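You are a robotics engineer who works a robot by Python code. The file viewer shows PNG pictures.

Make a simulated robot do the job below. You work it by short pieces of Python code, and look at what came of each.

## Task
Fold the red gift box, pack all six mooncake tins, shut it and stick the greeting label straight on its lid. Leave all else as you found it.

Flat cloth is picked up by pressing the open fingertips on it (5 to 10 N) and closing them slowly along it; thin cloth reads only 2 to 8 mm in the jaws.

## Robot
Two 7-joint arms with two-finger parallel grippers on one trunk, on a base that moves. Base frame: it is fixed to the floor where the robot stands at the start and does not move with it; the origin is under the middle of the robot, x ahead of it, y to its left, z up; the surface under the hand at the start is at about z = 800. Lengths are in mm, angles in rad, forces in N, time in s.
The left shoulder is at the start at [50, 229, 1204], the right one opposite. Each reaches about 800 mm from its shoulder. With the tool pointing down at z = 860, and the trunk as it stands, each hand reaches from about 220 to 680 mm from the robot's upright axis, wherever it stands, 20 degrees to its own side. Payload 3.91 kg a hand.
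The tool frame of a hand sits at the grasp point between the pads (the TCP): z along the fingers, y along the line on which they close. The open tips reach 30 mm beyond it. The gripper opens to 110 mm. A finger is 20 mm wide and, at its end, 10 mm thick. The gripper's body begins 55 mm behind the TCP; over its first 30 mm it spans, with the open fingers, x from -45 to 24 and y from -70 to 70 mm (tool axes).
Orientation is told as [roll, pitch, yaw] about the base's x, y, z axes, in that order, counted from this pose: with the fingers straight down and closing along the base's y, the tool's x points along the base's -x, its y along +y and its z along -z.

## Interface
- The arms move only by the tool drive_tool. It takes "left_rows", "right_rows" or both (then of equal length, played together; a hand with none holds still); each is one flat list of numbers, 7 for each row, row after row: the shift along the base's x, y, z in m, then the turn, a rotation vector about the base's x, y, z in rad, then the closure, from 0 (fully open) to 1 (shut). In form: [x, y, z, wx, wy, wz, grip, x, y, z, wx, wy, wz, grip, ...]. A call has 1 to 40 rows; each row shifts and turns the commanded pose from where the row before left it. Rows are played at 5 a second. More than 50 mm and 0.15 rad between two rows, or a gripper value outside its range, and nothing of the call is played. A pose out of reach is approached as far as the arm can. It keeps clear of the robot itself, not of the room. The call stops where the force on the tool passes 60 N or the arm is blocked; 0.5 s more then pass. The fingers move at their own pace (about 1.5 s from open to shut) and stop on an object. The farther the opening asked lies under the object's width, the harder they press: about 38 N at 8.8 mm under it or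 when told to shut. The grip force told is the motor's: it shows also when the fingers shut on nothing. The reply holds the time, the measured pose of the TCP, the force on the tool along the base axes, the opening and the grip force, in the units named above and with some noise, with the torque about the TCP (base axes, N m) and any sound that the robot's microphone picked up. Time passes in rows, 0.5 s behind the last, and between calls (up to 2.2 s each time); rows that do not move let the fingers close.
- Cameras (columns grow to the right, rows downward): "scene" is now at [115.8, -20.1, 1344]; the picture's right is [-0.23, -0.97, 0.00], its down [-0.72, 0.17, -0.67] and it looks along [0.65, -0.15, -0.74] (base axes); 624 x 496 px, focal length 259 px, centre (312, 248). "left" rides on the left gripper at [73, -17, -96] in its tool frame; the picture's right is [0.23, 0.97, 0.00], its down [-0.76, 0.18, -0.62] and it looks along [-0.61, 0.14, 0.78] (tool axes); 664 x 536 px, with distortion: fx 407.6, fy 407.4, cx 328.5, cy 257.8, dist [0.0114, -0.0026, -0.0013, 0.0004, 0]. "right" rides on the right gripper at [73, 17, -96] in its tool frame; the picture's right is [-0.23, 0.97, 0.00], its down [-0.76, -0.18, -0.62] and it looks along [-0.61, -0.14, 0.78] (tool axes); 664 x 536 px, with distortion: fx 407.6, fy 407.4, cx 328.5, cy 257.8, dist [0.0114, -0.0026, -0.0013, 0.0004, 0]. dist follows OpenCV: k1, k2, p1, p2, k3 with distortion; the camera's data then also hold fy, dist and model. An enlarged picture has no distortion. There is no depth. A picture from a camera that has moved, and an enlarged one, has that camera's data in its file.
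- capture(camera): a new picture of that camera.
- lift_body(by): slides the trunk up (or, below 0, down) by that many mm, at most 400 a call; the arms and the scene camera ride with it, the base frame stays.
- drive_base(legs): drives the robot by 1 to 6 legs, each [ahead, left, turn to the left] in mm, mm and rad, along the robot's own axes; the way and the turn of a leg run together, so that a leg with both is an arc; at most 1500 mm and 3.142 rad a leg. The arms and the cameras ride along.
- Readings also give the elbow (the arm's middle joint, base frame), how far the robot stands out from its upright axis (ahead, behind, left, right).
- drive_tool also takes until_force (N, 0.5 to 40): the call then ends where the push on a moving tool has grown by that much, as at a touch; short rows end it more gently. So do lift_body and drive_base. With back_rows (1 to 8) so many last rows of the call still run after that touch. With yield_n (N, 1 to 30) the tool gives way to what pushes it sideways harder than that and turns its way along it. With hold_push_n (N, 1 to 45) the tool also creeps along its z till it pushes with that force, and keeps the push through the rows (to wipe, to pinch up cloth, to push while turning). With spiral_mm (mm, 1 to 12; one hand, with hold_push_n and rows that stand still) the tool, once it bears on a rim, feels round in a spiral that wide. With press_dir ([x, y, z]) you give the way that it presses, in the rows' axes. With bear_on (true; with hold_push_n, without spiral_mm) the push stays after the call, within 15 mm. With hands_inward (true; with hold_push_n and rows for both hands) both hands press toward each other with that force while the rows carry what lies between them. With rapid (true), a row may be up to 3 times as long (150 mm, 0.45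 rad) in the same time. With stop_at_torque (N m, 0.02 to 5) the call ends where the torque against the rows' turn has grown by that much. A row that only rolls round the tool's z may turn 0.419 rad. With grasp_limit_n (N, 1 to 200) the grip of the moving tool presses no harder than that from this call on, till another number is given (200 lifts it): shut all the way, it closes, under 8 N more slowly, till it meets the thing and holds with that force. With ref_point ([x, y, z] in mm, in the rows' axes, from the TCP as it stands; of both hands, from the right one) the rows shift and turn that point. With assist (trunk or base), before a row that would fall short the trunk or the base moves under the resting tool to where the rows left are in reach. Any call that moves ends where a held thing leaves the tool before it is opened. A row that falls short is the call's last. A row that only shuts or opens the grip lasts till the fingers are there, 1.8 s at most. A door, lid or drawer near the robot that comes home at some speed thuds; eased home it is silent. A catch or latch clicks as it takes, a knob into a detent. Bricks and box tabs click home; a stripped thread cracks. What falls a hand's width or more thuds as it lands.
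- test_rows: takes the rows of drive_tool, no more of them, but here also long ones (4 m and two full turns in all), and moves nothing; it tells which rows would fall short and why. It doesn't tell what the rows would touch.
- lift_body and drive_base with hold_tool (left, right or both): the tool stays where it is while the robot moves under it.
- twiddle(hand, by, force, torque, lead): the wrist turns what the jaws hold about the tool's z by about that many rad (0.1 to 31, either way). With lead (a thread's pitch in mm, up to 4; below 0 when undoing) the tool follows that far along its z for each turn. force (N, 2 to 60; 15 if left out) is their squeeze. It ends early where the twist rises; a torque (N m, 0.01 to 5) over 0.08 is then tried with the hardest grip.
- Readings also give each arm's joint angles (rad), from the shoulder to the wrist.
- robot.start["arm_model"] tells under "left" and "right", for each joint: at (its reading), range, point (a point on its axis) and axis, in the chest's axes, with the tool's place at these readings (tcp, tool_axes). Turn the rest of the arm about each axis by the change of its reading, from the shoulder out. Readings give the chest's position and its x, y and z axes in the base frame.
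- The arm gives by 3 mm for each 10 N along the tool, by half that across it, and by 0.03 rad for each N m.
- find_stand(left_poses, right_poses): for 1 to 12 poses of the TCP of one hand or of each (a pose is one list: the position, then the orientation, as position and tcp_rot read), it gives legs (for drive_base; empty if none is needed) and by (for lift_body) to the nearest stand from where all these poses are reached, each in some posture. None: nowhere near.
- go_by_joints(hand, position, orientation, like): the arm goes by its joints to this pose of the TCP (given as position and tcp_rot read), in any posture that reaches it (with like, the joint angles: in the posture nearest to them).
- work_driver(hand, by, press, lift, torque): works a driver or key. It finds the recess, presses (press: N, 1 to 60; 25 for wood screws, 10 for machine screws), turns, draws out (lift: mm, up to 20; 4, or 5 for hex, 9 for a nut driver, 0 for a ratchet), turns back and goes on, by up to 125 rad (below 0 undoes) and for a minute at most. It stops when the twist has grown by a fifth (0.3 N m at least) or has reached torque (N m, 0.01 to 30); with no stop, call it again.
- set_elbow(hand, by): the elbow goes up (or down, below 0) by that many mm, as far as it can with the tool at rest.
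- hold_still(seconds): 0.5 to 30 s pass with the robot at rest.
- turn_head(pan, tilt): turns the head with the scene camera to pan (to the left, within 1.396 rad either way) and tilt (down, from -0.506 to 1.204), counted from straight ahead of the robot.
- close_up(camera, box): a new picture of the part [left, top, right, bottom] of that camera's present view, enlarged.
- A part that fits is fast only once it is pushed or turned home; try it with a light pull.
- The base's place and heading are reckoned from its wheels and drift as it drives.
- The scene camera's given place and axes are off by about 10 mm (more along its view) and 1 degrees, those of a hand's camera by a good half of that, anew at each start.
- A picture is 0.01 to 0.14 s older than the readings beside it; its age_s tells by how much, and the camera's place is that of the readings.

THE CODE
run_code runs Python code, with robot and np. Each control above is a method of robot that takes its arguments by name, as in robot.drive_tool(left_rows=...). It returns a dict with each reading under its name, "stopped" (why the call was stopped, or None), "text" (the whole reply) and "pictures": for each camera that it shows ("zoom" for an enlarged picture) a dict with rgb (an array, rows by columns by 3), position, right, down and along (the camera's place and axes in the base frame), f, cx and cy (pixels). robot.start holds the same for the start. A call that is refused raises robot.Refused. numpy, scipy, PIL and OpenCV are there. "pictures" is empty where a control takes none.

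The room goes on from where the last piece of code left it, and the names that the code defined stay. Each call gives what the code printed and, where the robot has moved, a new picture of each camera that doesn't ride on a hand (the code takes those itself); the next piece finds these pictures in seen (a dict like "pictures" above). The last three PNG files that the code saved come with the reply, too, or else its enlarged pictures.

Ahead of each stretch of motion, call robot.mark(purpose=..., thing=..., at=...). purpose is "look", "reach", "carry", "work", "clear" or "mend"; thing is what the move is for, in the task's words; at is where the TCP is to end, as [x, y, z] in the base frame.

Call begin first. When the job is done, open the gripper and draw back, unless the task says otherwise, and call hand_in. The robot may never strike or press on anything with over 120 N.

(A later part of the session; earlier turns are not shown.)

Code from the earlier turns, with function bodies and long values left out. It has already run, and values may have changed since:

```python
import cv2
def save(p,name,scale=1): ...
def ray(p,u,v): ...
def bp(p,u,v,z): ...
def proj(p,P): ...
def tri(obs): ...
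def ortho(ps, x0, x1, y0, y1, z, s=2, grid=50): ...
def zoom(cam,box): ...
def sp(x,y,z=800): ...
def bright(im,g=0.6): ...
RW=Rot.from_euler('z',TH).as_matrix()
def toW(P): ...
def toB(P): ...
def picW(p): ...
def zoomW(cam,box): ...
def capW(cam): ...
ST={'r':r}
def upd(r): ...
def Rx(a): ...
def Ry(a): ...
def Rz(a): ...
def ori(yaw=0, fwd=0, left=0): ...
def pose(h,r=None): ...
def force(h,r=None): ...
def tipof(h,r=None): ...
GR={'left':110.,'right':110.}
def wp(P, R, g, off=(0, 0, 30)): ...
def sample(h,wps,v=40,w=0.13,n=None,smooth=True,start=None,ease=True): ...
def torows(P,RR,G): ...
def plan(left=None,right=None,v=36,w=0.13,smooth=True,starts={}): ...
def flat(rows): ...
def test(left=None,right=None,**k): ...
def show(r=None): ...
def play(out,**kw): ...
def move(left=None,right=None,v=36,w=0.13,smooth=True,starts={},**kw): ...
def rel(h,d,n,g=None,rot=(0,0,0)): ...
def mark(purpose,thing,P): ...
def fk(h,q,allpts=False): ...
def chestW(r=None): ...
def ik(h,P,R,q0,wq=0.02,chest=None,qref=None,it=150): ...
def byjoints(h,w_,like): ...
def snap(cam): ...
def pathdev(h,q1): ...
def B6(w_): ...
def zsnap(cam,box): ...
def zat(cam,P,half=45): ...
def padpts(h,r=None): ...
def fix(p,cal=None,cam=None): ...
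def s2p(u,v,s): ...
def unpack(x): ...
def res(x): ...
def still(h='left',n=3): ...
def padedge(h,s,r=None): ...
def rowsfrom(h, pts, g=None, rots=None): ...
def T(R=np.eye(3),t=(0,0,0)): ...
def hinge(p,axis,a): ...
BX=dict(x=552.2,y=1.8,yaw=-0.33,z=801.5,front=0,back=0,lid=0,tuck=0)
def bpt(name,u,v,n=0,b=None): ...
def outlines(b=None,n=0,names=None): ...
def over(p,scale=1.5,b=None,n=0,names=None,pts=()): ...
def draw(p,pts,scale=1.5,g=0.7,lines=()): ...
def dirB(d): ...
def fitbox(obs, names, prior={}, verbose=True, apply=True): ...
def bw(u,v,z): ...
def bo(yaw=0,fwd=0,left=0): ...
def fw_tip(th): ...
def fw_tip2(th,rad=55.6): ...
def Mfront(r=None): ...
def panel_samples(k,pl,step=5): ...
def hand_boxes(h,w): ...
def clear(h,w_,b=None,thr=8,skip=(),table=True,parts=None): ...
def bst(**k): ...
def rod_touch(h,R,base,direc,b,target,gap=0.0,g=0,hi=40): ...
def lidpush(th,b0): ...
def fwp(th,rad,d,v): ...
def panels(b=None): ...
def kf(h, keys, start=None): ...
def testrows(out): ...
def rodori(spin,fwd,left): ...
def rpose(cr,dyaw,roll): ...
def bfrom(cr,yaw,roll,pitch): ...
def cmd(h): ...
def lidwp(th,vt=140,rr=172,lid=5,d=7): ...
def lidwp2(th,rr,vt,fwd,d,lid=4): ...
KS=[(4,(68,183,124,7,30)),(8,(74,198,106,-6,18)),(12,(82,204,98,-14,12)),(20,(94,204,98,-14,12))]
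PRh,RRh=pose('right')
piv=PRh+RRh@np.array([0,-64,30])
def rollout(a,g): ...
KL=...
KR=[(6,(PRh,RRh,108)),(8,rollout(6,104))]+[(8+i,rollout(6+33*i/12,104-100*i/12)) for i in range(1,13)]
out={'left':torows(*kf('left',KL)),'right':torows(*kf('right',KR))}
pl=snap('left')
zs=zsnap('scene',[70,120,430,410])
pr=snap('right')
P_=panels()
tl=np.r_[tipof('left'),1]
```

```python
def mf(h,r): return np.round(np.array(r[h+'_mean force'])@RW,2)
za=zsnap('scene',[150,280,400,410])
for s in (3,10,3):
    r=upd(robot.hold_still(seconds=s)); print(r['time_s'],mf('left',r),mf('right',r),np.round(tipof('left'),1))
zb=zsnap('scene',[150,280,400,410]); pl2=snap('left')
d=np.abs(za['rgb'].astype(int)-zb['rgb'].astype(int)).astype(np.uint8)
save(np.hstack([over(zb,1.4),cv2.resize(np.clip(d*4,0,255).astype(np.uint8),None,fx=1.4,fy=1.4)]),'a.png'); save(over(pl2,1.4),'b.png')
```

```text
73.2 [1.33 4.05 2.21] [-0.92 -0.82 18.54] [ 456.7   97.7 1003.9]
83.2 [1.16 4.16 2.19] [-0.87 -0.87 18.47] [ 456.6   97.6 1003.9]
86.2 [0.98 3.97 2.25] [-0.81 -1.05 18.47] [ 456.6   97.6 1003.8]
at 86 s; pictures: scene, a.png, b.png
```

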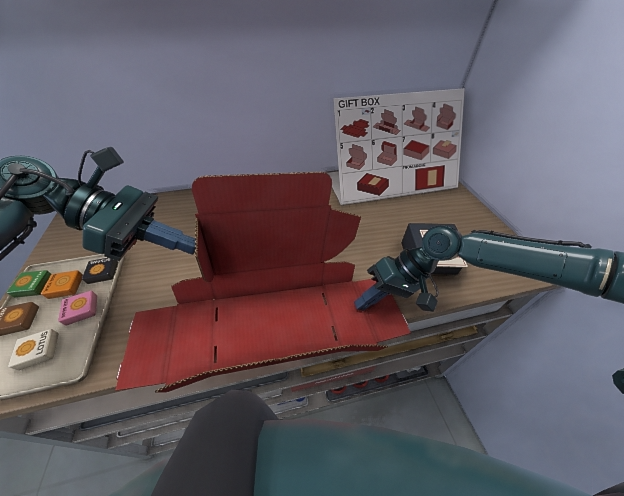

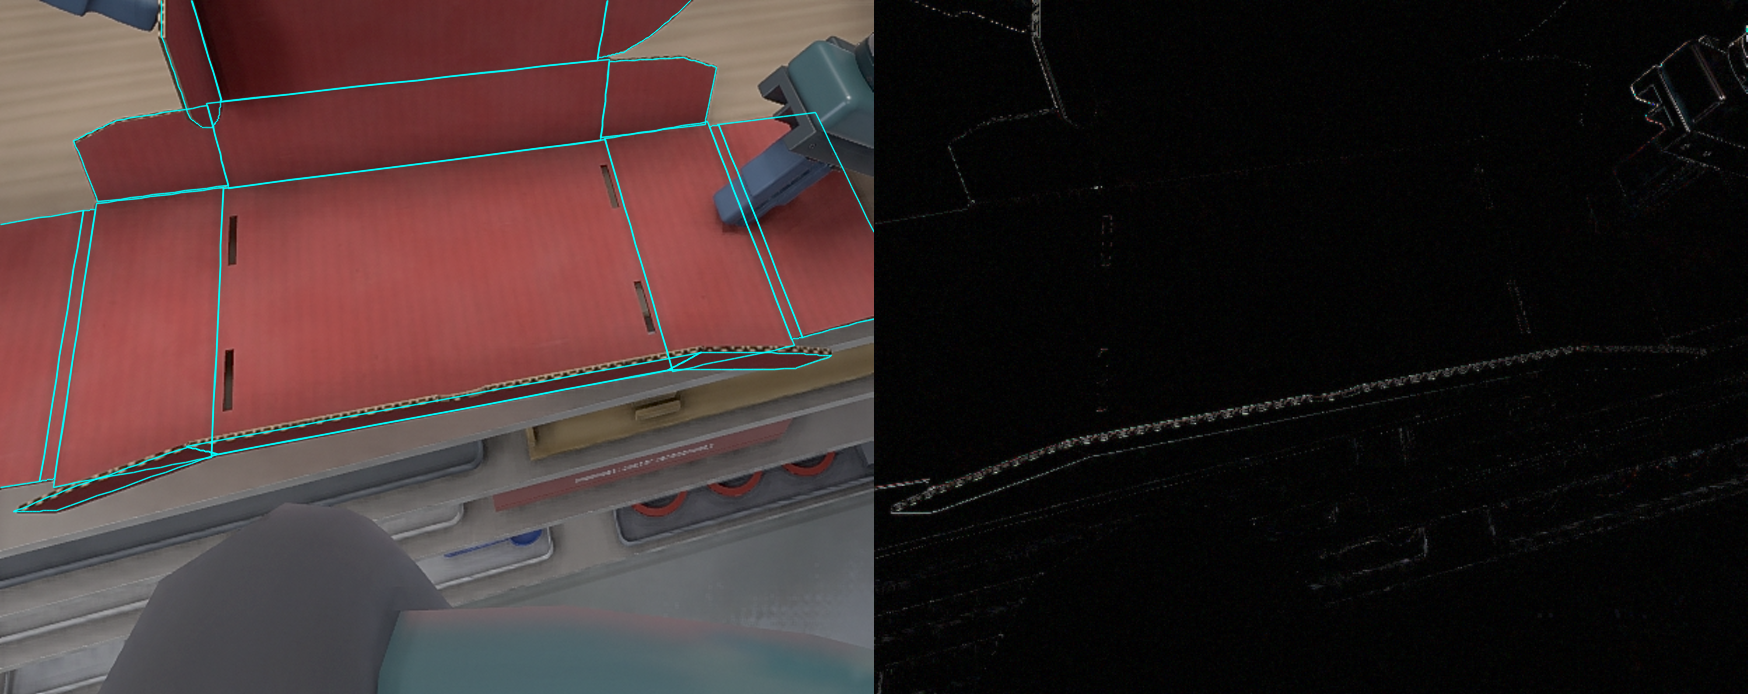

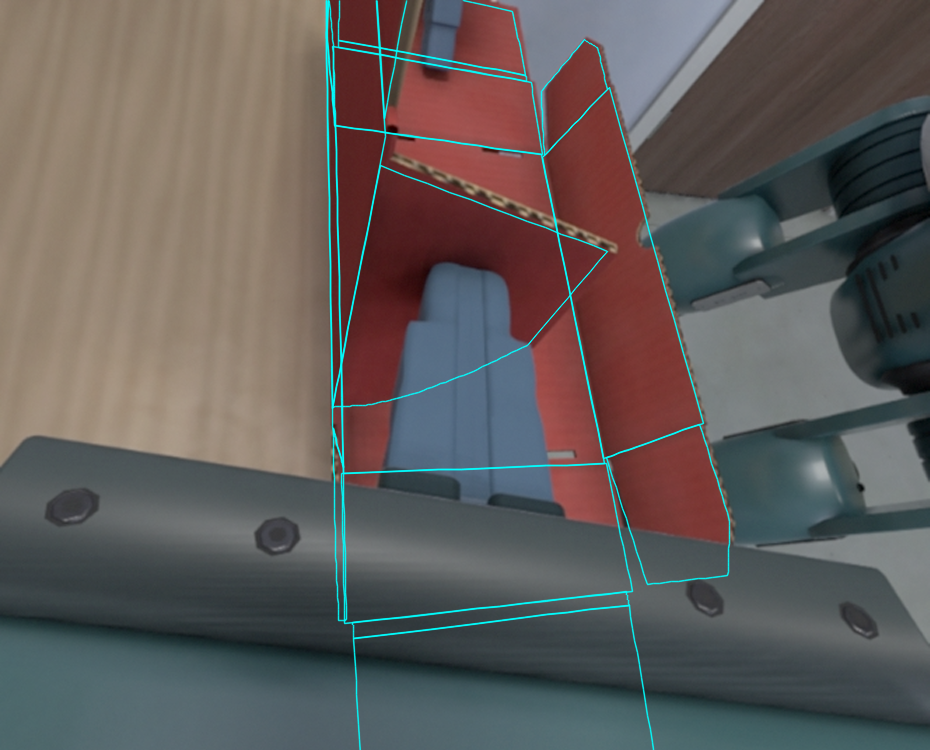

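```python
b1=bst(roll=0,z=801.5,oR=0,y=-2.3,x=388.6,yaw=-1.3,front=74)
RLn=pose('left')[1]
def flapwp(th,phi,R_,lid=8):
    b=dict(b1); b.update(back=th,dL=phi,lid=lid); M=panels(b)['dL'][0]
    P=rod_touch('left',R_,(M@np.array([257,138.5,0,1]))[:3],-M[:3,2],b,['dL'],gap=1.8,hi=30); return wp(P,R_,0),b
KL=[]
for k,th,phi in ((4,86,74),(7,98,66),(10,112,64),(13,125,63),(16,135,62)):
    w_,b=flapwp(th,phi,RLn); KL.append((k,w_)); print(th,np.round(w_[0]+30*w_[1][:,2]),clear('left',w_,b,thr=12),clear('right',(*pose('right'),3),b,thr=15,skip=('oR','sR','iR'),table=False))
out={'left':torows(*kf('left',KL))}; out['left']+=rel('left',[0,0,0],2); testrows(out)
mark('work','red gift box: crease the back wall',KL[-1][1][0]); r=play(out)
BX.update(b)
pl=snap('left'); zs=zsnap('scene',[70,170,430,460]); pr=snap('right')
save(np.hstack([over(pl,1.4),over(pr,1.4)]),'a.png'); save(over(zs,2.2),'b.png')
```

```text
86 [444. 123. 978.] [('tip+', 'dL', 1.8), ('tip-', 'dL', 2.7)] []
98 [411. 127. 969.] [('tip+', 'dL', 1.9), ('tip-', 'dL', 3.9)] []
112 [372. 128. 950.] [('tip+', 'dL', 1.9), ('tip-', 'dL', 3.2)] [('body', 'dR', 12.5)]
125 [341. 128. 923.] [('tip+', 'dL', 1.8), ('tip-', 'dL', 2.6)] [('body', 'dR', 10.7)]
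135 [322. 127. 899.] [('tip+', 'dL', 1.9), ('tip-', 'dL', 2.5)] []
left 18 rows; max step 15.0 0.0
every row is in reach
t 90.5 stopped: None trunk [-424.0, 79.0] ['left_mean force: [0.19, -0.03, -0.01]', 'right_mean force: [-0.8, -0.41, 18.73]']
  left tip [322.5 126.6 895.9] rpy [11.  58.7 86. ] F [0.6 0.9 0.4] M [0.03 0.01 0.02] w 0.2 gf 28.8
  right tip [ 391.1 -189.3  807.6] rpy [39.  -0.6  0.3] F [-0.7 -1.1 19. ] M [0.17 0.   0.02] w 2.5 gf 0.1
at 91 s; pictures: scene, a.png, b.png
```

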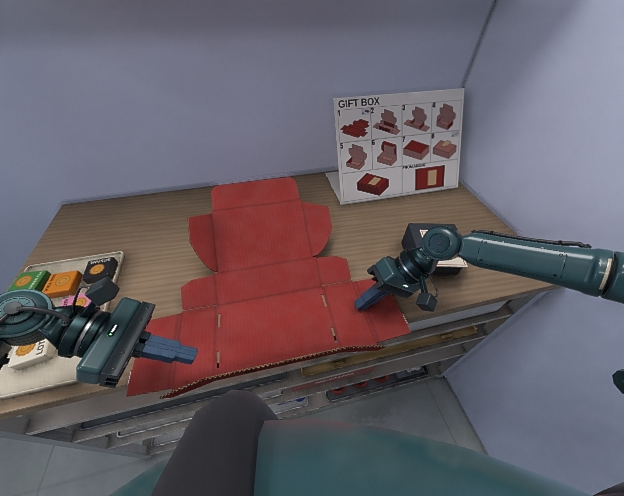

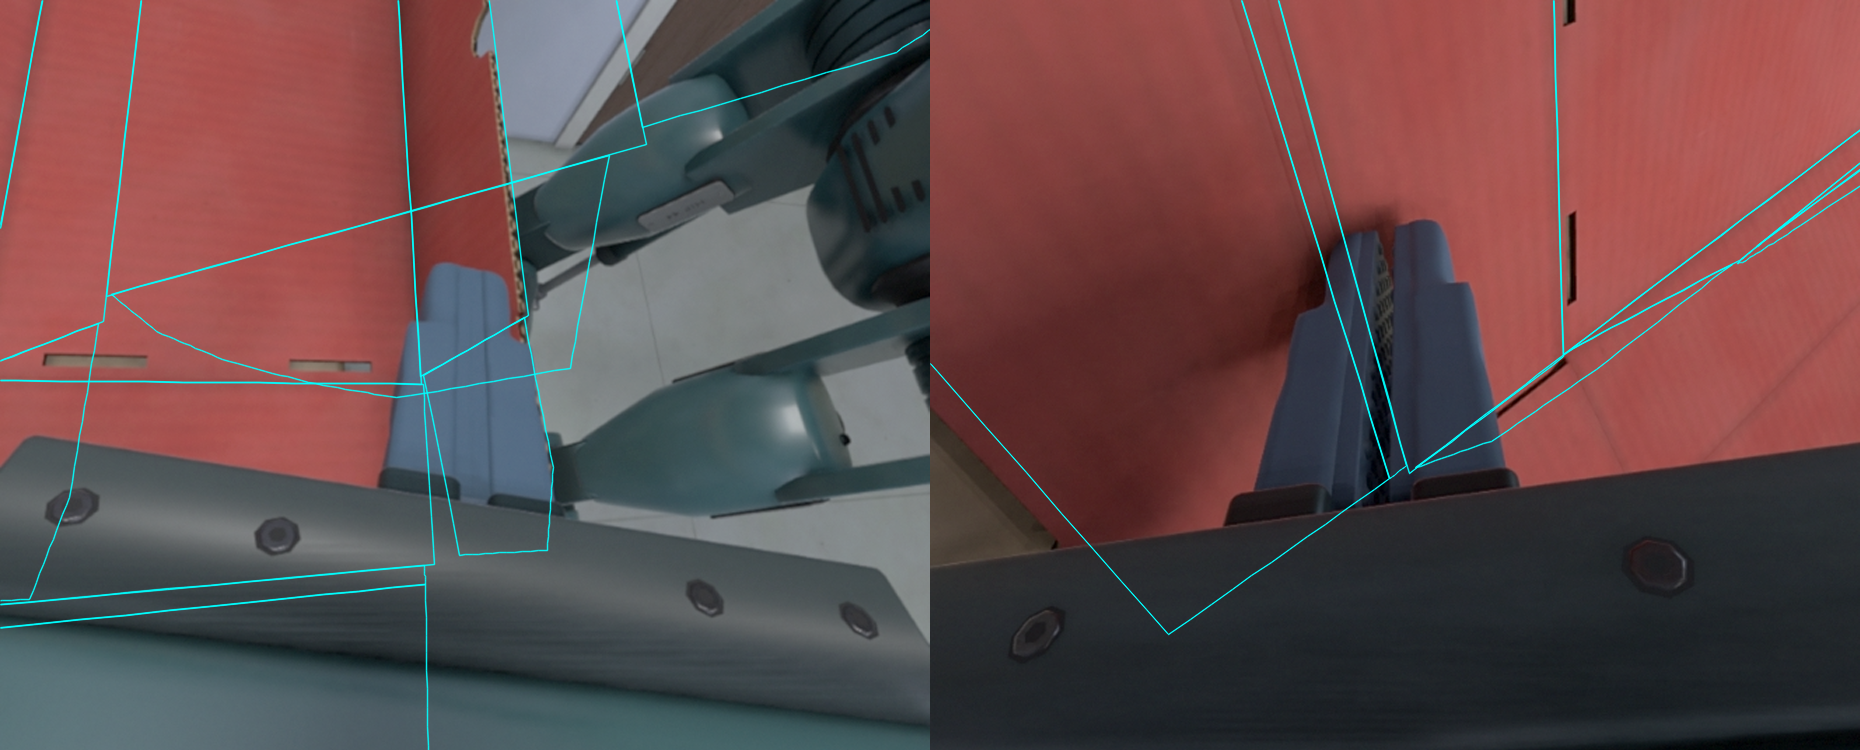

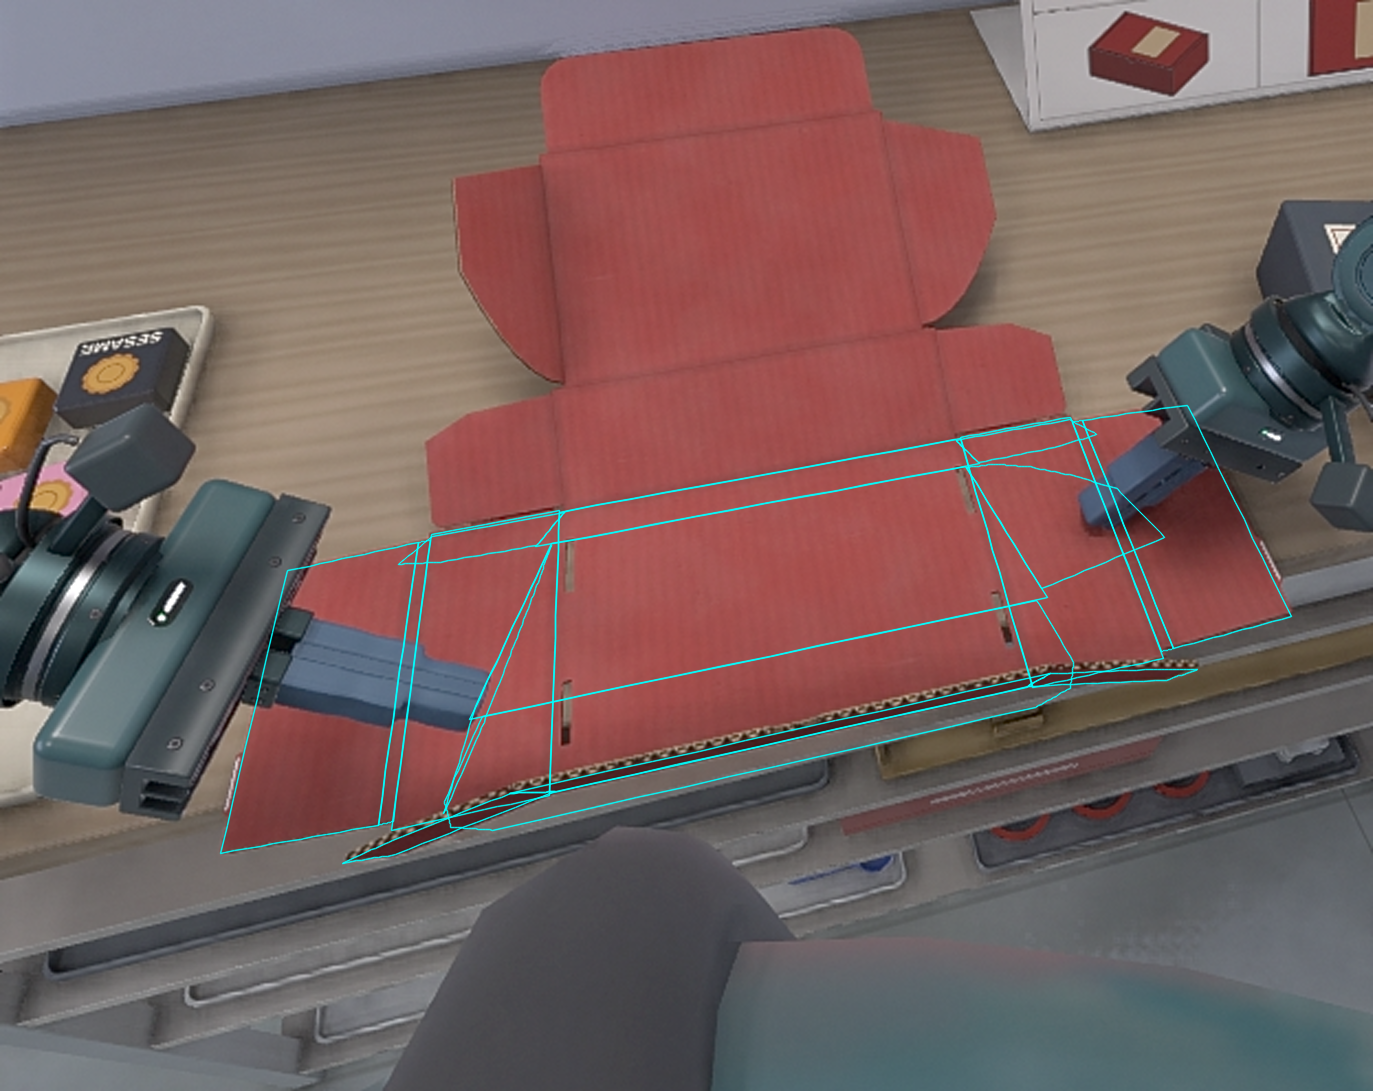

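```python
BX.update(back=32,lid=0,dL=40)
fitbox([(zs,2.2,'lid',151.5,111.5,1,565,387),(zs,2.2,'lid',305.3,111.5,1,540,155),(zs,2.2,'lid',305.3,-111.5,1,881,112),(zs,2.2,'dR',276,-174.8,0,980,137),(zs,2.2,'ebL',133.9,194,0,425,443),(zs,2.2,'ebR',133.9,-194,0,1050,336),
 (zs,2.2,'iL',73,273,1,288,570),(zs,2.2,'iL',-73,273,1,221,853),(zs,2.2,'iR',-73,-273,1,1291,616),(zs,2.2,'dL',276,174.8,0,453,179),(zs,2.2,'dL',219,174.8,0,459,270),(zs,2.2,'efL',-133.9,194,0,346,857),(zs,2.2,'efR',-133.9,-194,0,1196,665),(pl,1.4,'front',-151.5,119.5,0,520,340)],['x','y','yaw','back','lid','dL','front','efL','efR'])
save(over(zs,2.2),'b.png')
```

```text
{'x': 388.44, 'y': -1.78, 'yaw': -1.51, 'back': 30.74, 'lid': -2.56, 'dL': 51.23, 'front': 75.35, 'efL': -8.79, 'efR': -7.82} resid mm [-0.5  0.5  0.2 -0.1 -0.6 -0.9 -0.7  1.2  0.1 -1.5  0.3 -0.  -1.3 -0.9 -1.5 -1.1  0.1  1.  -0.4 -0.5  0.4  0.4 -2.6  0.2 -0.5  0.1  1.  -7.6]
at 91 s; pictures: b.png
```

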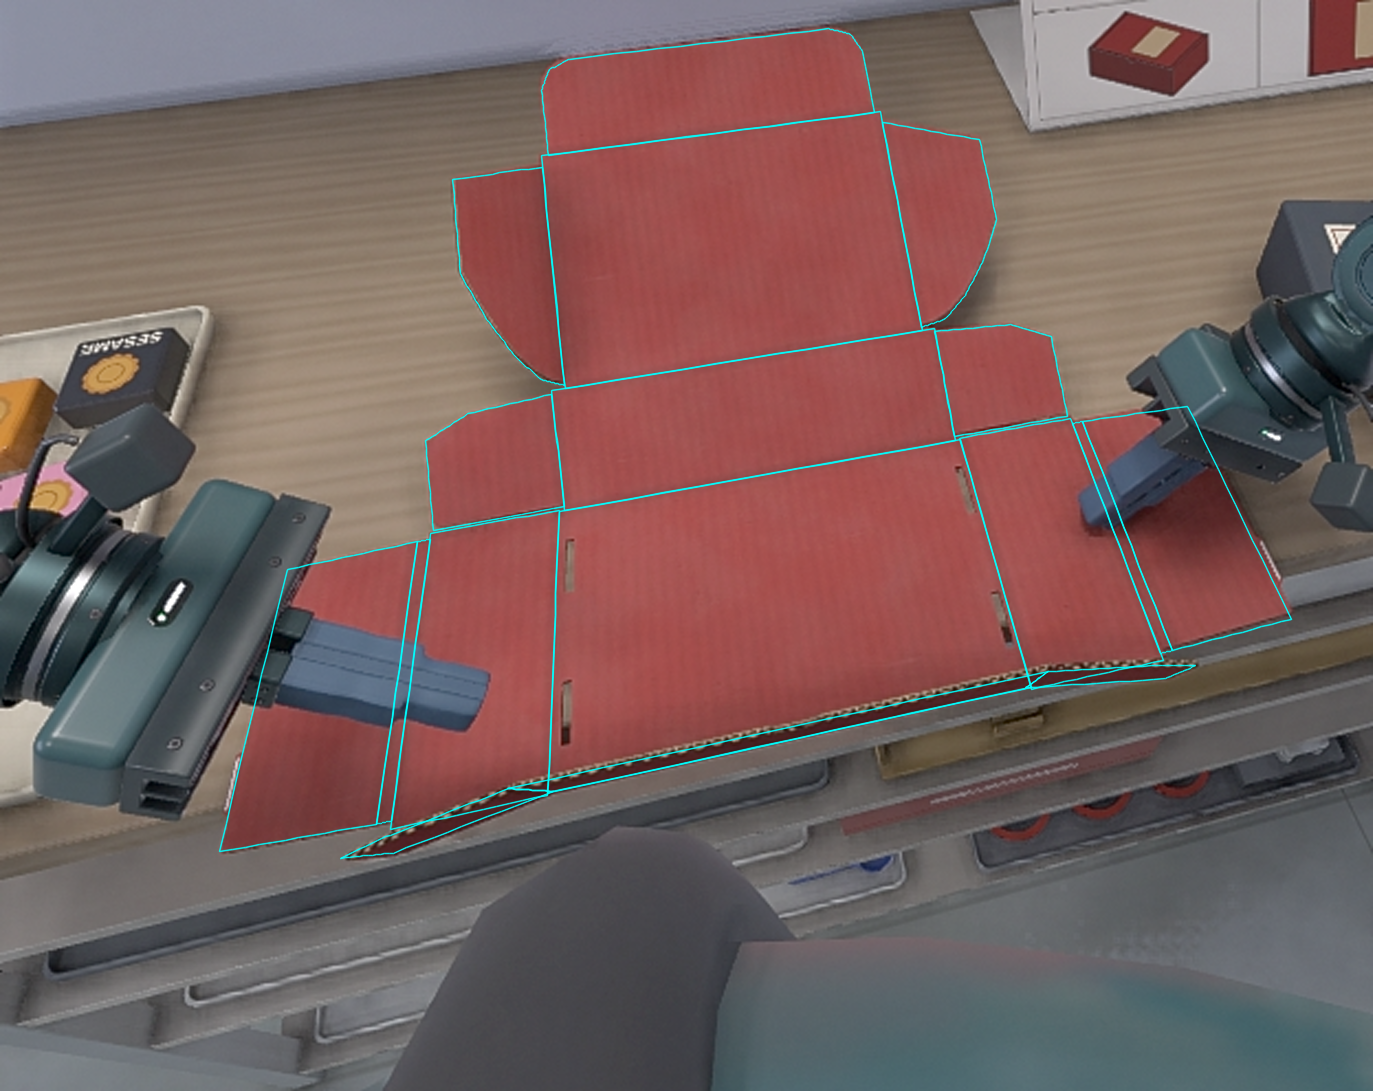

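```python
def lidwp3(th,rr,vt,fwd,d=51,lid=5):
    R_=rodori(88,fwd,-58); b=bst(back=th,lid=lid,dL=d); M=panels(b)['lid'][0]
    P=rod_touch('left',R_,(M@np.array([79+rr,vt,0,1]))[:3],-M[:3,2],b,['dL','lid'],hi=60); return wp(P,R_,0),b
w0,b=lidwp3(30.7,185,88,17,lid=-2.5); t0=w0[0]+30*w0[1][:,2]; n0=panels()['lid'][0][:3,2]; Ra=w0[1]
print(t0)
KA=[(3,wp([375,185,925],rodori(88,-6,-58),0)),(7,wp([520,200,945],rodori(88,8,-58),0)),(10,wp(t0-6*n0-Ra[:,2]*105,Ra,0)),(15,wp(t0-6*n0,Ra,0))]
sL=kf('left',KA)
for i in range(16): print(i,clear('left',(sL[0][i],sL[1][i],0),thr=10),end='; ')
out={'left':torows(*sL)}; print(); testrows(out)
for th,fw,ld in ((45,15,0),(62,10,4),(80,4,6),(98,-2,7),(115,-4,7),(130,-2,7),(145,0,7)):
    w_,b=lidwp3(th,185,88,fw,lid=ld); print(th,np.round(w_[0]+30*w_[1][:,2]),clear('left',w_,b,thr=8))
```

```text
[649.128  79.379 858.183]
0 []; 1 []; 2 []; 3 []; 4 []; 5 []; 6 []; 7 []; 8 []; 9 []; 10 []; 11 []; 12 []; 13 []; 14 [('fin+', 'lid', 8.8), ('body', 'dL', -3.0), ('fin+', 'dL', 8.8)]; 15 [('fin+', 'lid', 4.6), ('body', 'dL', -11.3), ('fin+', 'dL', 4.7)]; 
left 15 rows; max step 42.7 0.061
every row is in reach
45 [628.  80. 905.] [('fin+', 'lid', 0.4), ('body', 'dL', -14.3), ('fin+', 'dL', 0.1)]
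62 [580.  81. 955.] [('fin+', 'lid', 0.3), ('body', 'dL', -5.4), ('fin+', 'dL', 0.0)]
80 [512.  83. 984.] [('tip+', 'lid', 7.5), ('fin+', 'lid', 0.2), ('fin+', 'dL', 0.0)]
98 [444.  85. 986.] [('tip+', 'lid', 1.6), ('fin+', 'lid', 0.2), ('tip+', 'dL', 4.0), ('fin+', 'dL', 0.0)]
115 [391.  86. 970.] [('tip+', 'lid', 0.0), ('fin+', 'lid', 4.4), ('tip+', 'dL', 6.1), ('fin+', 'dL', 4.3)]
130 [350.  87. 943.] [('tip+', 'lid', 0.0), ('fin+', 'lid', 5.7), ('tip-', 'lid', 6.3), ('tip+', 'dL', 6.9), ('fin+', 'dL', 5.7)]
145 [317.  88. 907.] [('tip+', 'lid', 0.0), ('fin+', 'lid', 7.7), ('tip-', 'lid', 4.2), ('tip+', 'dL', 7.7), ('fin+', 'dL', 7.7)]
at 91 s; pictures: scene
```

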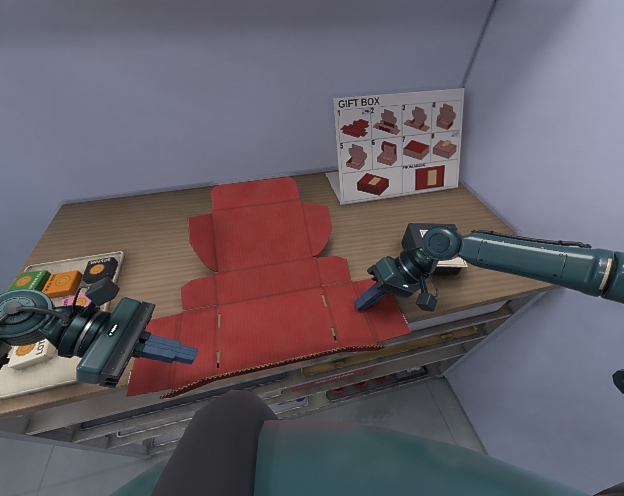

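```python
def lidwp3(th,rr,vt,fwd,d=51,lid=5,roll=72):
    R_=rodori(88,fwd,-roll); b=bst(back=th,lid=lid,dL=d); M=panels(b)['lid'][0]
    P=rod_touch('left',R_,(M@np.array([79+rr,vt,0,1]))[:3],-M[:3,2],b,['dL','lid'],hi=60); return wp(P,R_,0),b
w0,b=lidwp3(30.7,182,88,10,lid=-2.5); t0=w0[0]+30*w0[1][:,2]; Ra=w0[1]; print(t0)
KA=[(3,wp([375,185,925],rodori(88,-8,-62),0)),(7,wp([520,200,935],rodori(88,4,-68),0)),(10,wp(t0-6*n0-Ra[:,2]*100,Ra,0)),(15,wp(t0-6*n0,Ra,0))]
sL=kf('left',KA)
for i in range(16): print(i,clear('left',(sL[0][i],sL[1][i],0),thr=10),end='; ')
outA={'left':torows(*sL)}; print(); testrows(outA); print(ik('left',w0[0],w0[1],ST['r']['left_joint angles']))
WB=[]
for th,fw,ld,ro in ((45,8,0,72),(62,4,4,72),(80,0,6,70),(98,-4,7,68),(115,-4,7,65),(130,-2,7,62),(145,0,7,60)):
    w_,b=lidwp3(th,182,88,fw,lid=ld,roll=ro); WB.append(w_); print(th,np.round(w_[0]+30*w_[1][:,2]),clear('left',w_,b,thr=9),np.round(ik('left',w_[0],w_[1],ST['r']['left_joint angles'])[0],2))
testrows({'left':outA['left']+plan(left=WB,v=26,starts={'left':KA[-1][1][:2]})['left']})
```

```text
[641.524  79.579 866.019]
0 []; 1 []; 2 []; 3 []; 4 []; 5 []; 6 []; 7 []; 8 []; 9 []; 10 []; 11 []; 12 []; 13 []; 14 []; 15 [('fin+', 'lid', 5.6), ('body', 'dL', -0.9), ('fin+', 'dL', 5.5)]; 
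left 15 rows; max step 46.6 0.059
left hand would fall short: row 11, 12 (row 11: joint 4 at its end (1 is at the shoulder); short by 13.0 mm and 0.0 rad; the last pose is in reach with the trunk moved by -50.0 mm; with assist the robot looks for a place from which the rows are in reach)
(array([ 1.095,  0.107, -0.735,  0.055, -1.041,  1.351, -2.051]), np.float64(10.338599455886875), np.float64(0.003550199904975666), array([ 313.901,  278.853, 1047.993]))
45 [619.  80. 910.] [('tip+', 'lid', 6.4), ('fin+', 'lid', 0.4), ('body', 'dL', 0.3), ('tip+', 'dL', 7.6), ('fin+', 'dL', 0.0)] [ 0.92  0.34 -0.76  0.7  -1.07  1.23 -1.71]
62 [572.  81. 955.] [('tip+', 'lid', 6.5), ('fin+', 'lid', 0.2), ('body', 'dL', 4.7), ('tip+', 'dL', 7.3), ('fin+', 'dL', 0.0)] [ 0.85  0.51 -0.76  1.1  -1.06  1.21 -1.48]
80 [509.  83. 981.] [('tip+', 'lid', 6.3), ('fin+', 'lid', 0.1), ('tip+', 'dL', 6.9), ('fin+', 'dL', 0.1)] [ 0.77  0.67 -0.77  1.43 -1.06  1.18 -1.32]
98 [444.  85. 983.] [('tip+', 'lid', 0.6), ('fin+', 'lid', 0.3), ('tip+', 'dL', 3.0), ('fin+', 'dL', 0.1)] [ 0.68  0.81 -0.77  1.68 -1.05  1.14 -1.24]
115 [391.  86. 967.] [('tip+', 'lid', 0.1), ('fin+', 'lid', 2.7), ('tip-', 'lid', 7.1), ('tip+', 'dL', 3.6), ('fin+', 'dL', 2.7)] [ 0.58  0.93 -0.79  1.89 -1.09  1.04 -1.19]
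130 [352.  87. 942.] [('tip+', 'lid', 0.1), ('fin+', 'lid', 5.4), ('tip-', 'lid', 6.9), ('tip+', 'dL', 6.5), ('fin+', 'dL', 5.3)] [ 0.48  1.03 -0.81  2.04 -1.18  0.91 -1.16]
145 [319.  88. 906.] [('tip+', 'lid', 0.0), ('fin+', 'lid', 7.4), ('tip-', 'lid', 4.2), ('tip+', 'dL', 7.5), ('fin+', 'dL', 7.3)] [ 0.35  1.08 -0.85  2.12 -1.28  0.77 -1.18]
left 31 rows; max step 46.6 0.059
left hand would fall short: row 11, 12 (row 11: joint 4 at its end (1 is at the shoulder); short by 13.0 mm and 0.0 rad; another posture of the arm reaches the last pose; with assist the robot looks for a place from which the rows are in reach)
at 91 s; pictures: scene
```

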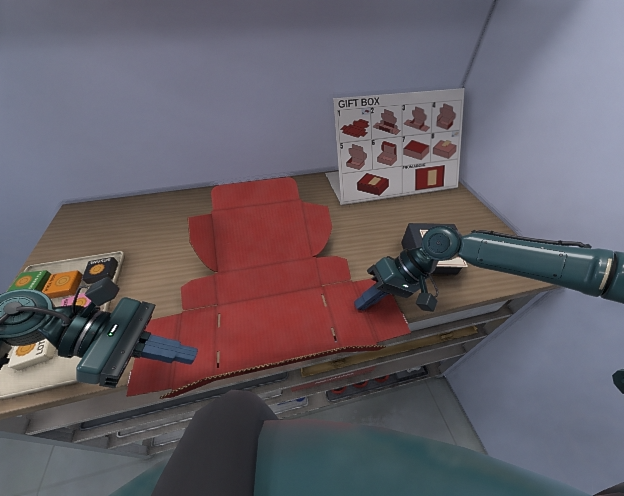

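```python
w0,b=lidwp3(30.7,158,92,12,lid=-2.5,roll=70); t0=w0[0]+30*w0[1][:,2]; Ra=w0[1]; print(t0)
KA=[(3,wp([375,185,925],rodori(88,-7,-62),0)),(7,wp([515,200,925],rodori(88,6,-67),0)),(10,wp(t0-5*n0-Ra[:,2]*95,Ra,0)),(14,wp(t0-5*n0,Ra,0))]
sL=kf('left',KA)
for i in range(15): print(i,clear('left',(sL[0][i],sL[1][i],0),thr=10),end='; ')
outA={'left':torows(*sL)}; print(); testrows(outA)
def ok(out): return 'every row' in robot.test_rows(**{h+'_rows':flat(x[:40]) for h,x in out.items()})['text']
if ok(outA):
    mark('mend','red gift box: get behind the lid',KA[-1][1][0]); r=play(outA)
    pl=snap('left'); zs=zsnap('scene',[70,170,430,460]); save(over(pl,1.4),'a.png'); save(over(zs,2.2),'b.png')
```

```text
[620.486  84.135 854.678]
0 []; 1 []; 2 []; 3 []; 4 []; 5 []; 6 []; 7 []; 8 []; 9 []; 10 []; 11 []; 12 []; 13 []; 14 [('tip+', 'lid', 9.5), ('fin+', 'lid', 4.8), ('body', 'dL', 5.3), ('tip+', 'dL', 9.7), ('fin+', 'dL', 4.6)]; 
left 14 rows; max step 38.9 0.061
every row is in reach
t 93.8 stopped: None trunk [-424.0, 79.0] []
  left tip [623.1  82.7 851. ] rpy [-17.1  69.2  84.8] F [ 0.3 -0.4 -0.1] M [-0.01 -0.    0.02] w 0.2 gf 28.8
  right tip [ 391.2 -189.3  807.6] rpy [39.  -0.6  0.3] F [-0.9 -0.1 18.8] M [0.18 0.04 0.01] w 2.5 gf 0.1
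at 94 s; pictures: scene, a.png, b.png
```

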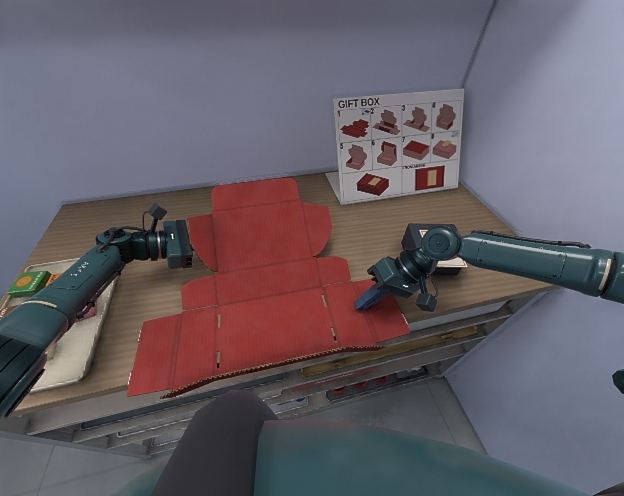

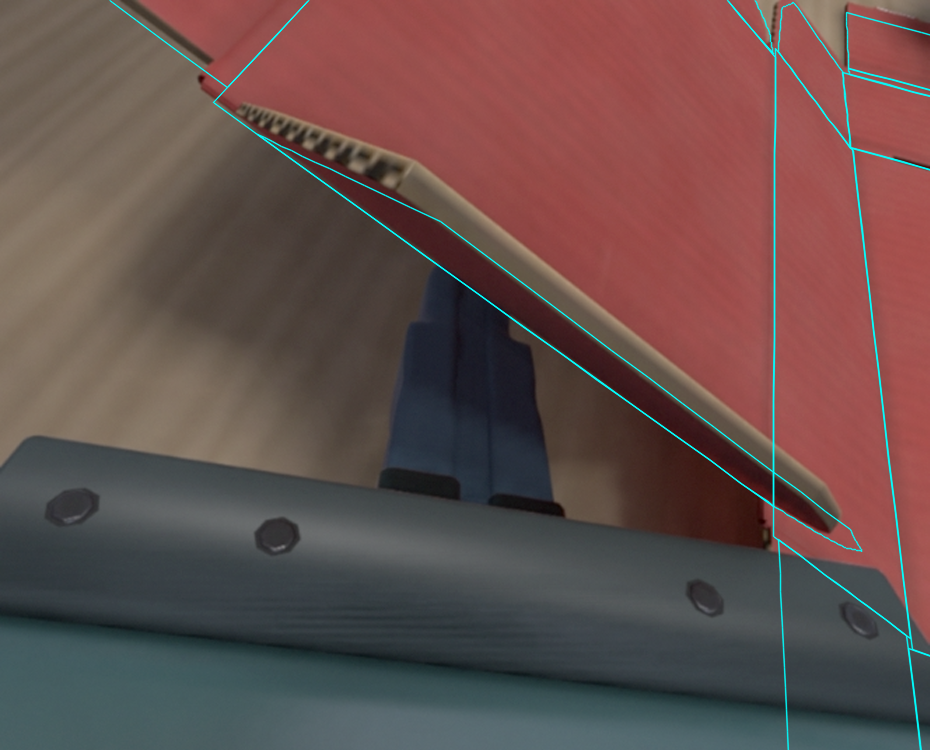

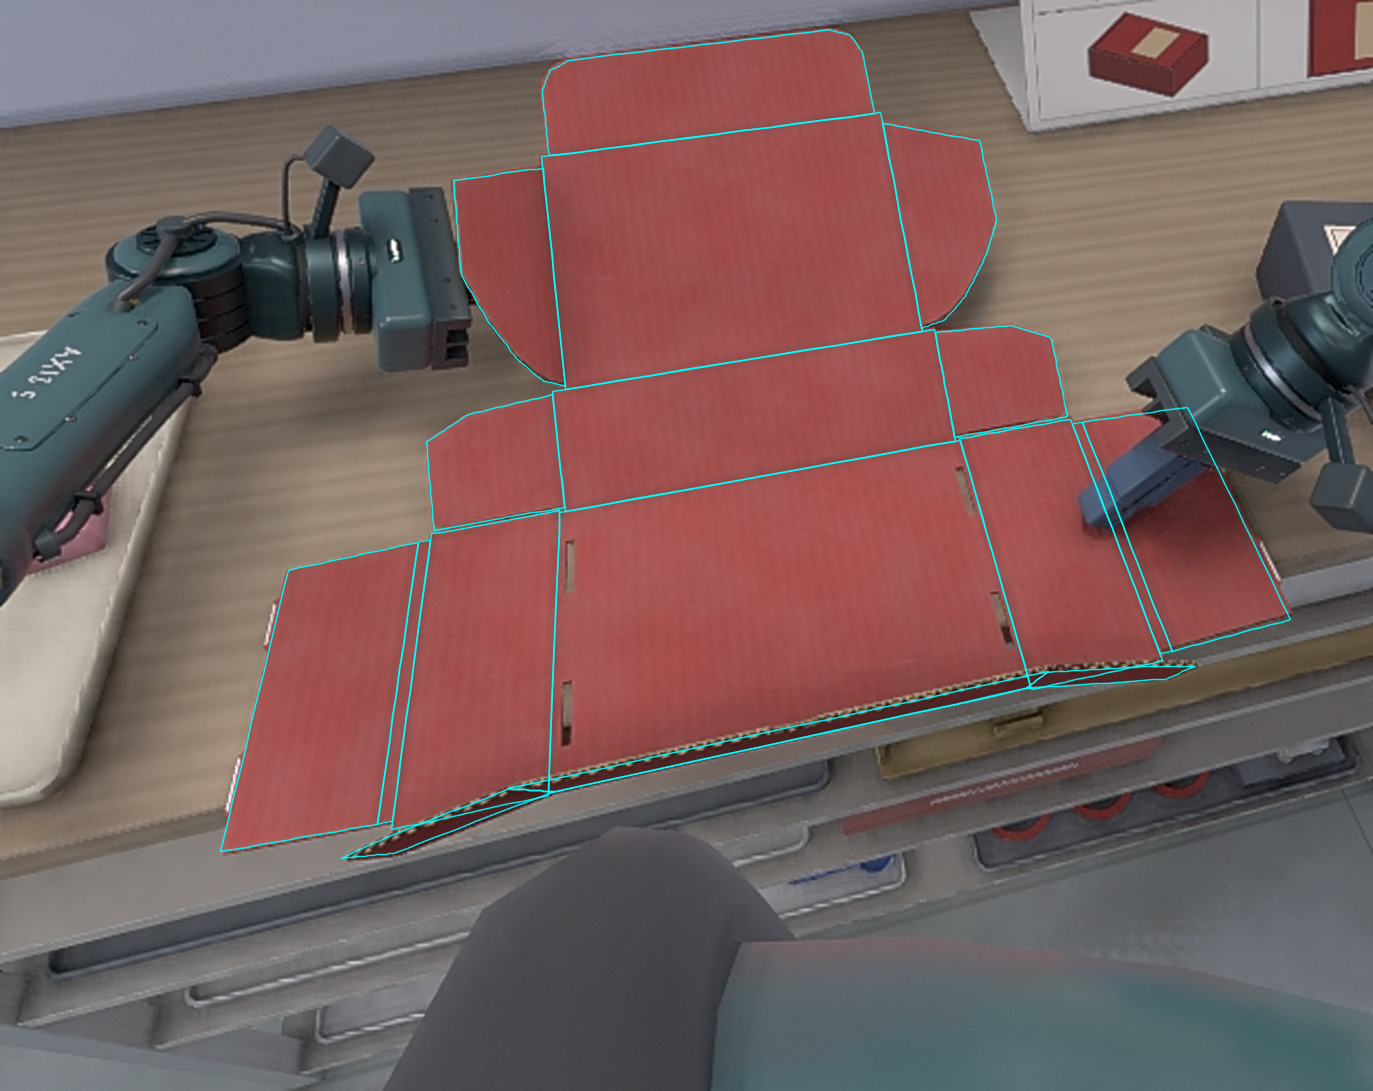

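```python
WB=[]
for th,fw,ld,ro in ((45,9,0,70),(62,5,3,70),(80,0,5,69),(98,-3,6,67),(115,-4,6,65),(135,-2,6,62)):
    w_,b=lidwp3(th,158,91,fw,lid=ld,roll=ro); WB.append(w_); print(th,[c for c in clear('left',w_,b,thr=6) if c[0][:3] not in('tip','fin')],end=' ')
out=plan(left=WB,v=24); out['left']+=rel('left',[0,0,0],2); testrows(out)
mark('work','red gift box: crease the back wall',WB[-1][0]); r=play(out)
BX.update(b)
pl=snap('left'); zs=zsnap('scene',[70,200,430,490]); pr=snap('right')
save(np.hstack([over(pl,1.4),over(pr,1.4)]),'a.png'); save(over(zs,2.2),'b.png')
```

```text
45 [('body', 'dL', 1.1)] 62 [('body', 'dL', 4.8)] 80 [] 98 [] 115 [] 135 [] left 16 rows; max step 23.4 0.035
every row is in reach
t 97.0 stopped: None trunk [-424.0, 79.0] ['left_mean force: [0.8, -1.46, 0.35]', 'right_mean force: [-0.02, 1.41, 17.83]']
  left tip [360.2  90.5 917.2] rpy [-2.2 62.5 85. ] F [ 0.5 -0.3  0.4] M [-0.02  0.    0.02] w 0.2 gf 28.8
  right tip [ 390.3 -190.   808.7] rpy [39.1 -0.6  0.4] F [ 0.4  1.8 18.3] M [0.23 0.01 0.07] w 2.4 gf 0.0
at 97 s; pictures: scene, a.png, b.png
```

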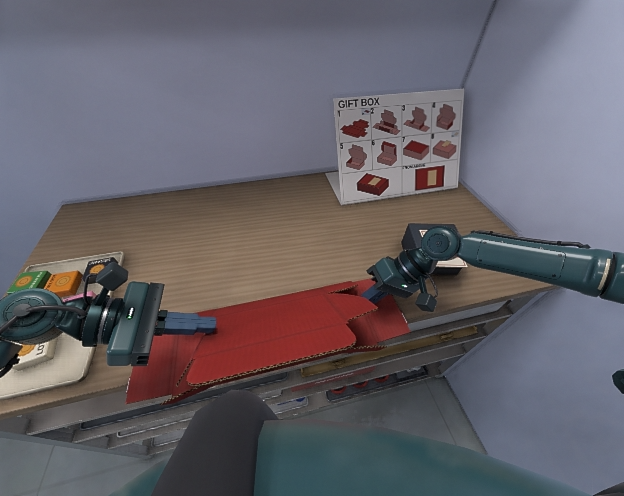

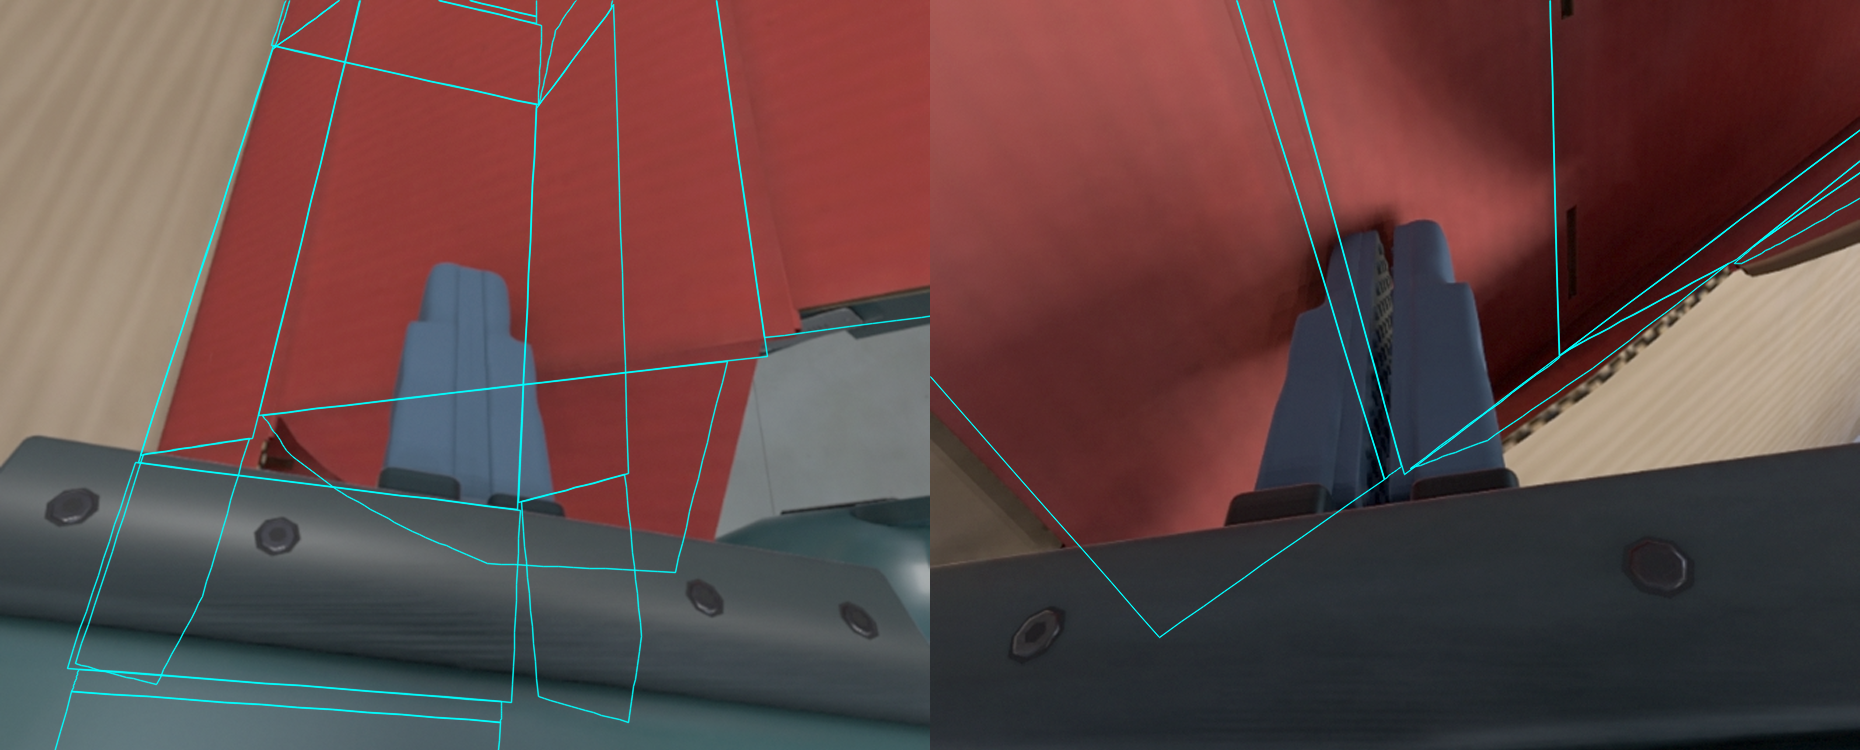

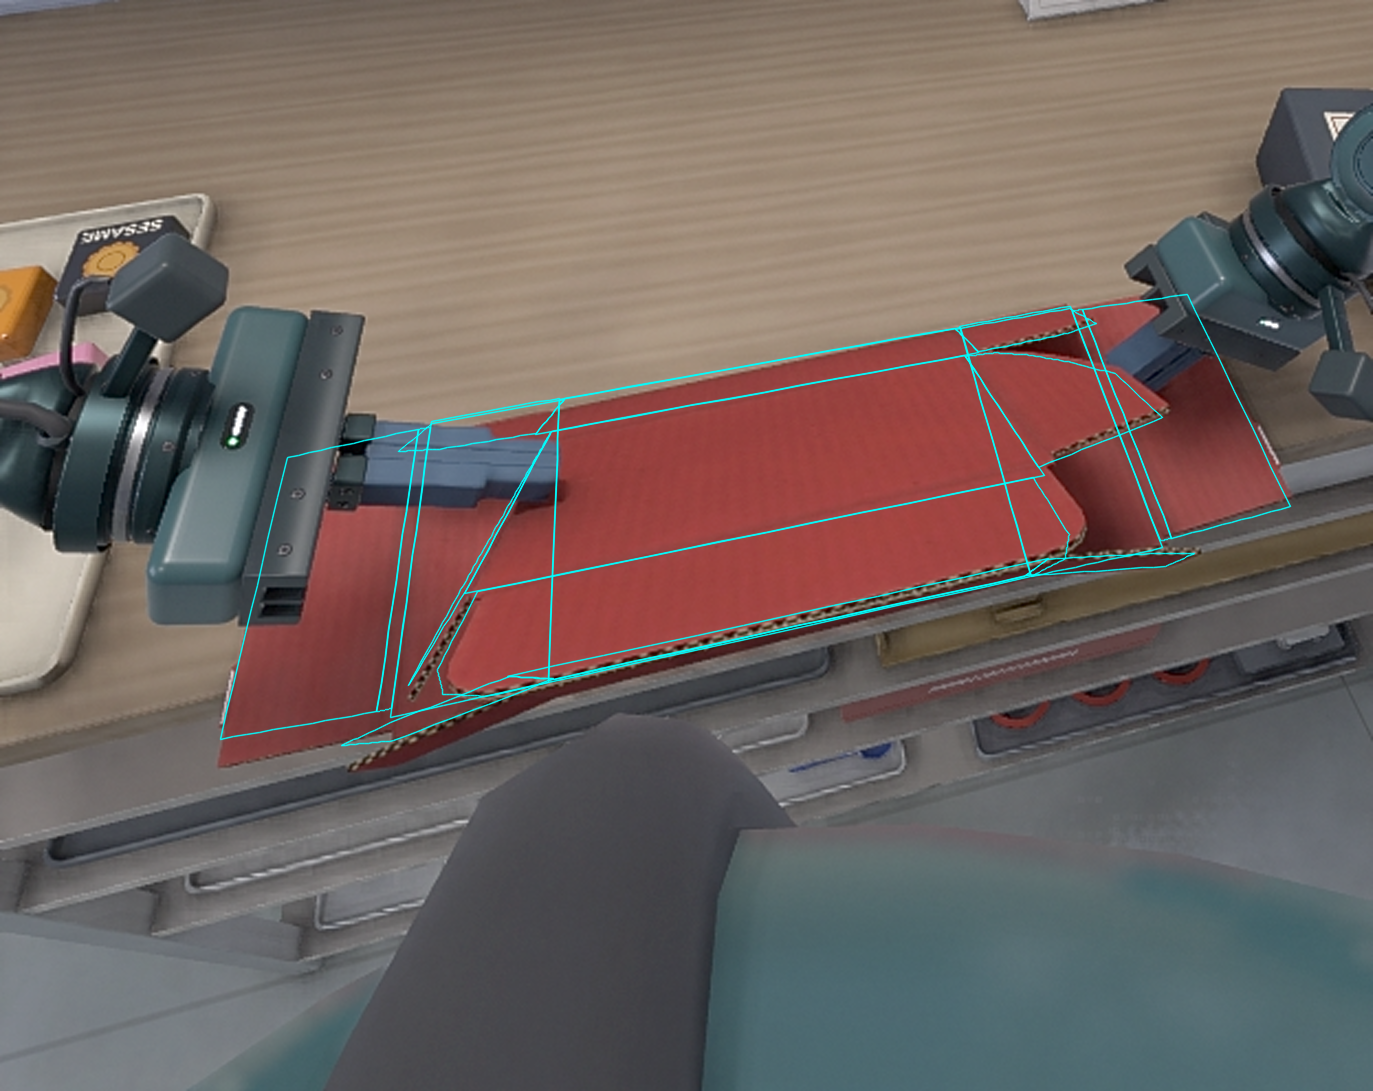

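```python
fitbox([(zs,2.2,'iL',-73,273,1,219,766),(zs,2.2,'iR',-73,-273,1,1290,505),(zs,2.2,'iR',73,-273,1,1186,296),(zs,2.2,'efL',-133.9,194,0,350,770),(zs,2.2,'efR',-133.9,-194,0,1199,551),(pl,1.4,'lid',305.3,111.5,-1,797,330),(pl,1.4,'lid',151.5,111.5,-1,277,418),(zs,2.2,'dR',276,-174.8,0,1166,408),(zs,2.2,'dL',276,174.8,0,412,696)],['x','y','yaw','back','lid','dL'])
w_,b=lidwp3(147,158,91,0,lid=4,roll=61); print(clear('left',w_,b,thr=6), bpt('dL',276,174.8,0,b),bpt('dL',219,174.8,0,b), bpt('efL',-146,150,0,b))
mark('work','red gift box: crease the back wall',w_[0])
out=plan(left=[w_],v=8); out['left']+=rel('left',[0,0,0],3); r=play(out); BX.update(b)
pl=snap('left'); zs=zsnap('scene',[70,200,430,490]); pr=snap('right')
save(np.hstack([over(pl,1.4),over(pr,1.4)]),'a.png'); save(over(zs,2.2),'b.png')
```

```text
{'x': 382.89, 'y': -2.34, 'yaw': -0.22, 'back': 134.02, 'lid': 4.59, 'dL': 52.53} resid mm [-0.7 -0.6  2.1 -0.8 -0.2 -2.3 -2.5 -0.3  1.1  1.5 -0.1  0.7  0.  -0.7  0.4 -0.8 -0.3  0.7]
[('tip+', 'lid', 0.1), ('tip-', 'lid', 4.7), ('tip+', 'dL', 5.8)] [268.745 149.435 858.374] [318.598 149.244 830.74 ] [283.086 147.686 865.24 ]
t 98.7 stopped: None trunk [-424.0, 79.0] ['left_mean force: [2.61, -2.14, 2.07]', 'right_mean force: [0.28, 2.38, 18.23]']
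  left tip [332.5  87.4 894.4] rpy [-3.9 61.1 85.9] F [ 3.3 -0.7  2.1] M [-0.09 -0.01  0.08] w 0.2 gf 28.4
  right tip [ 390.7 -188.8  807.7] rpy [39.2 -0.7  0.4] F [-0.5  1.4 18.4] M [0.26 0.04 0.05] w 2.1 gf 0.0
at 99 s; pictures: scene, a.png, b.png
```

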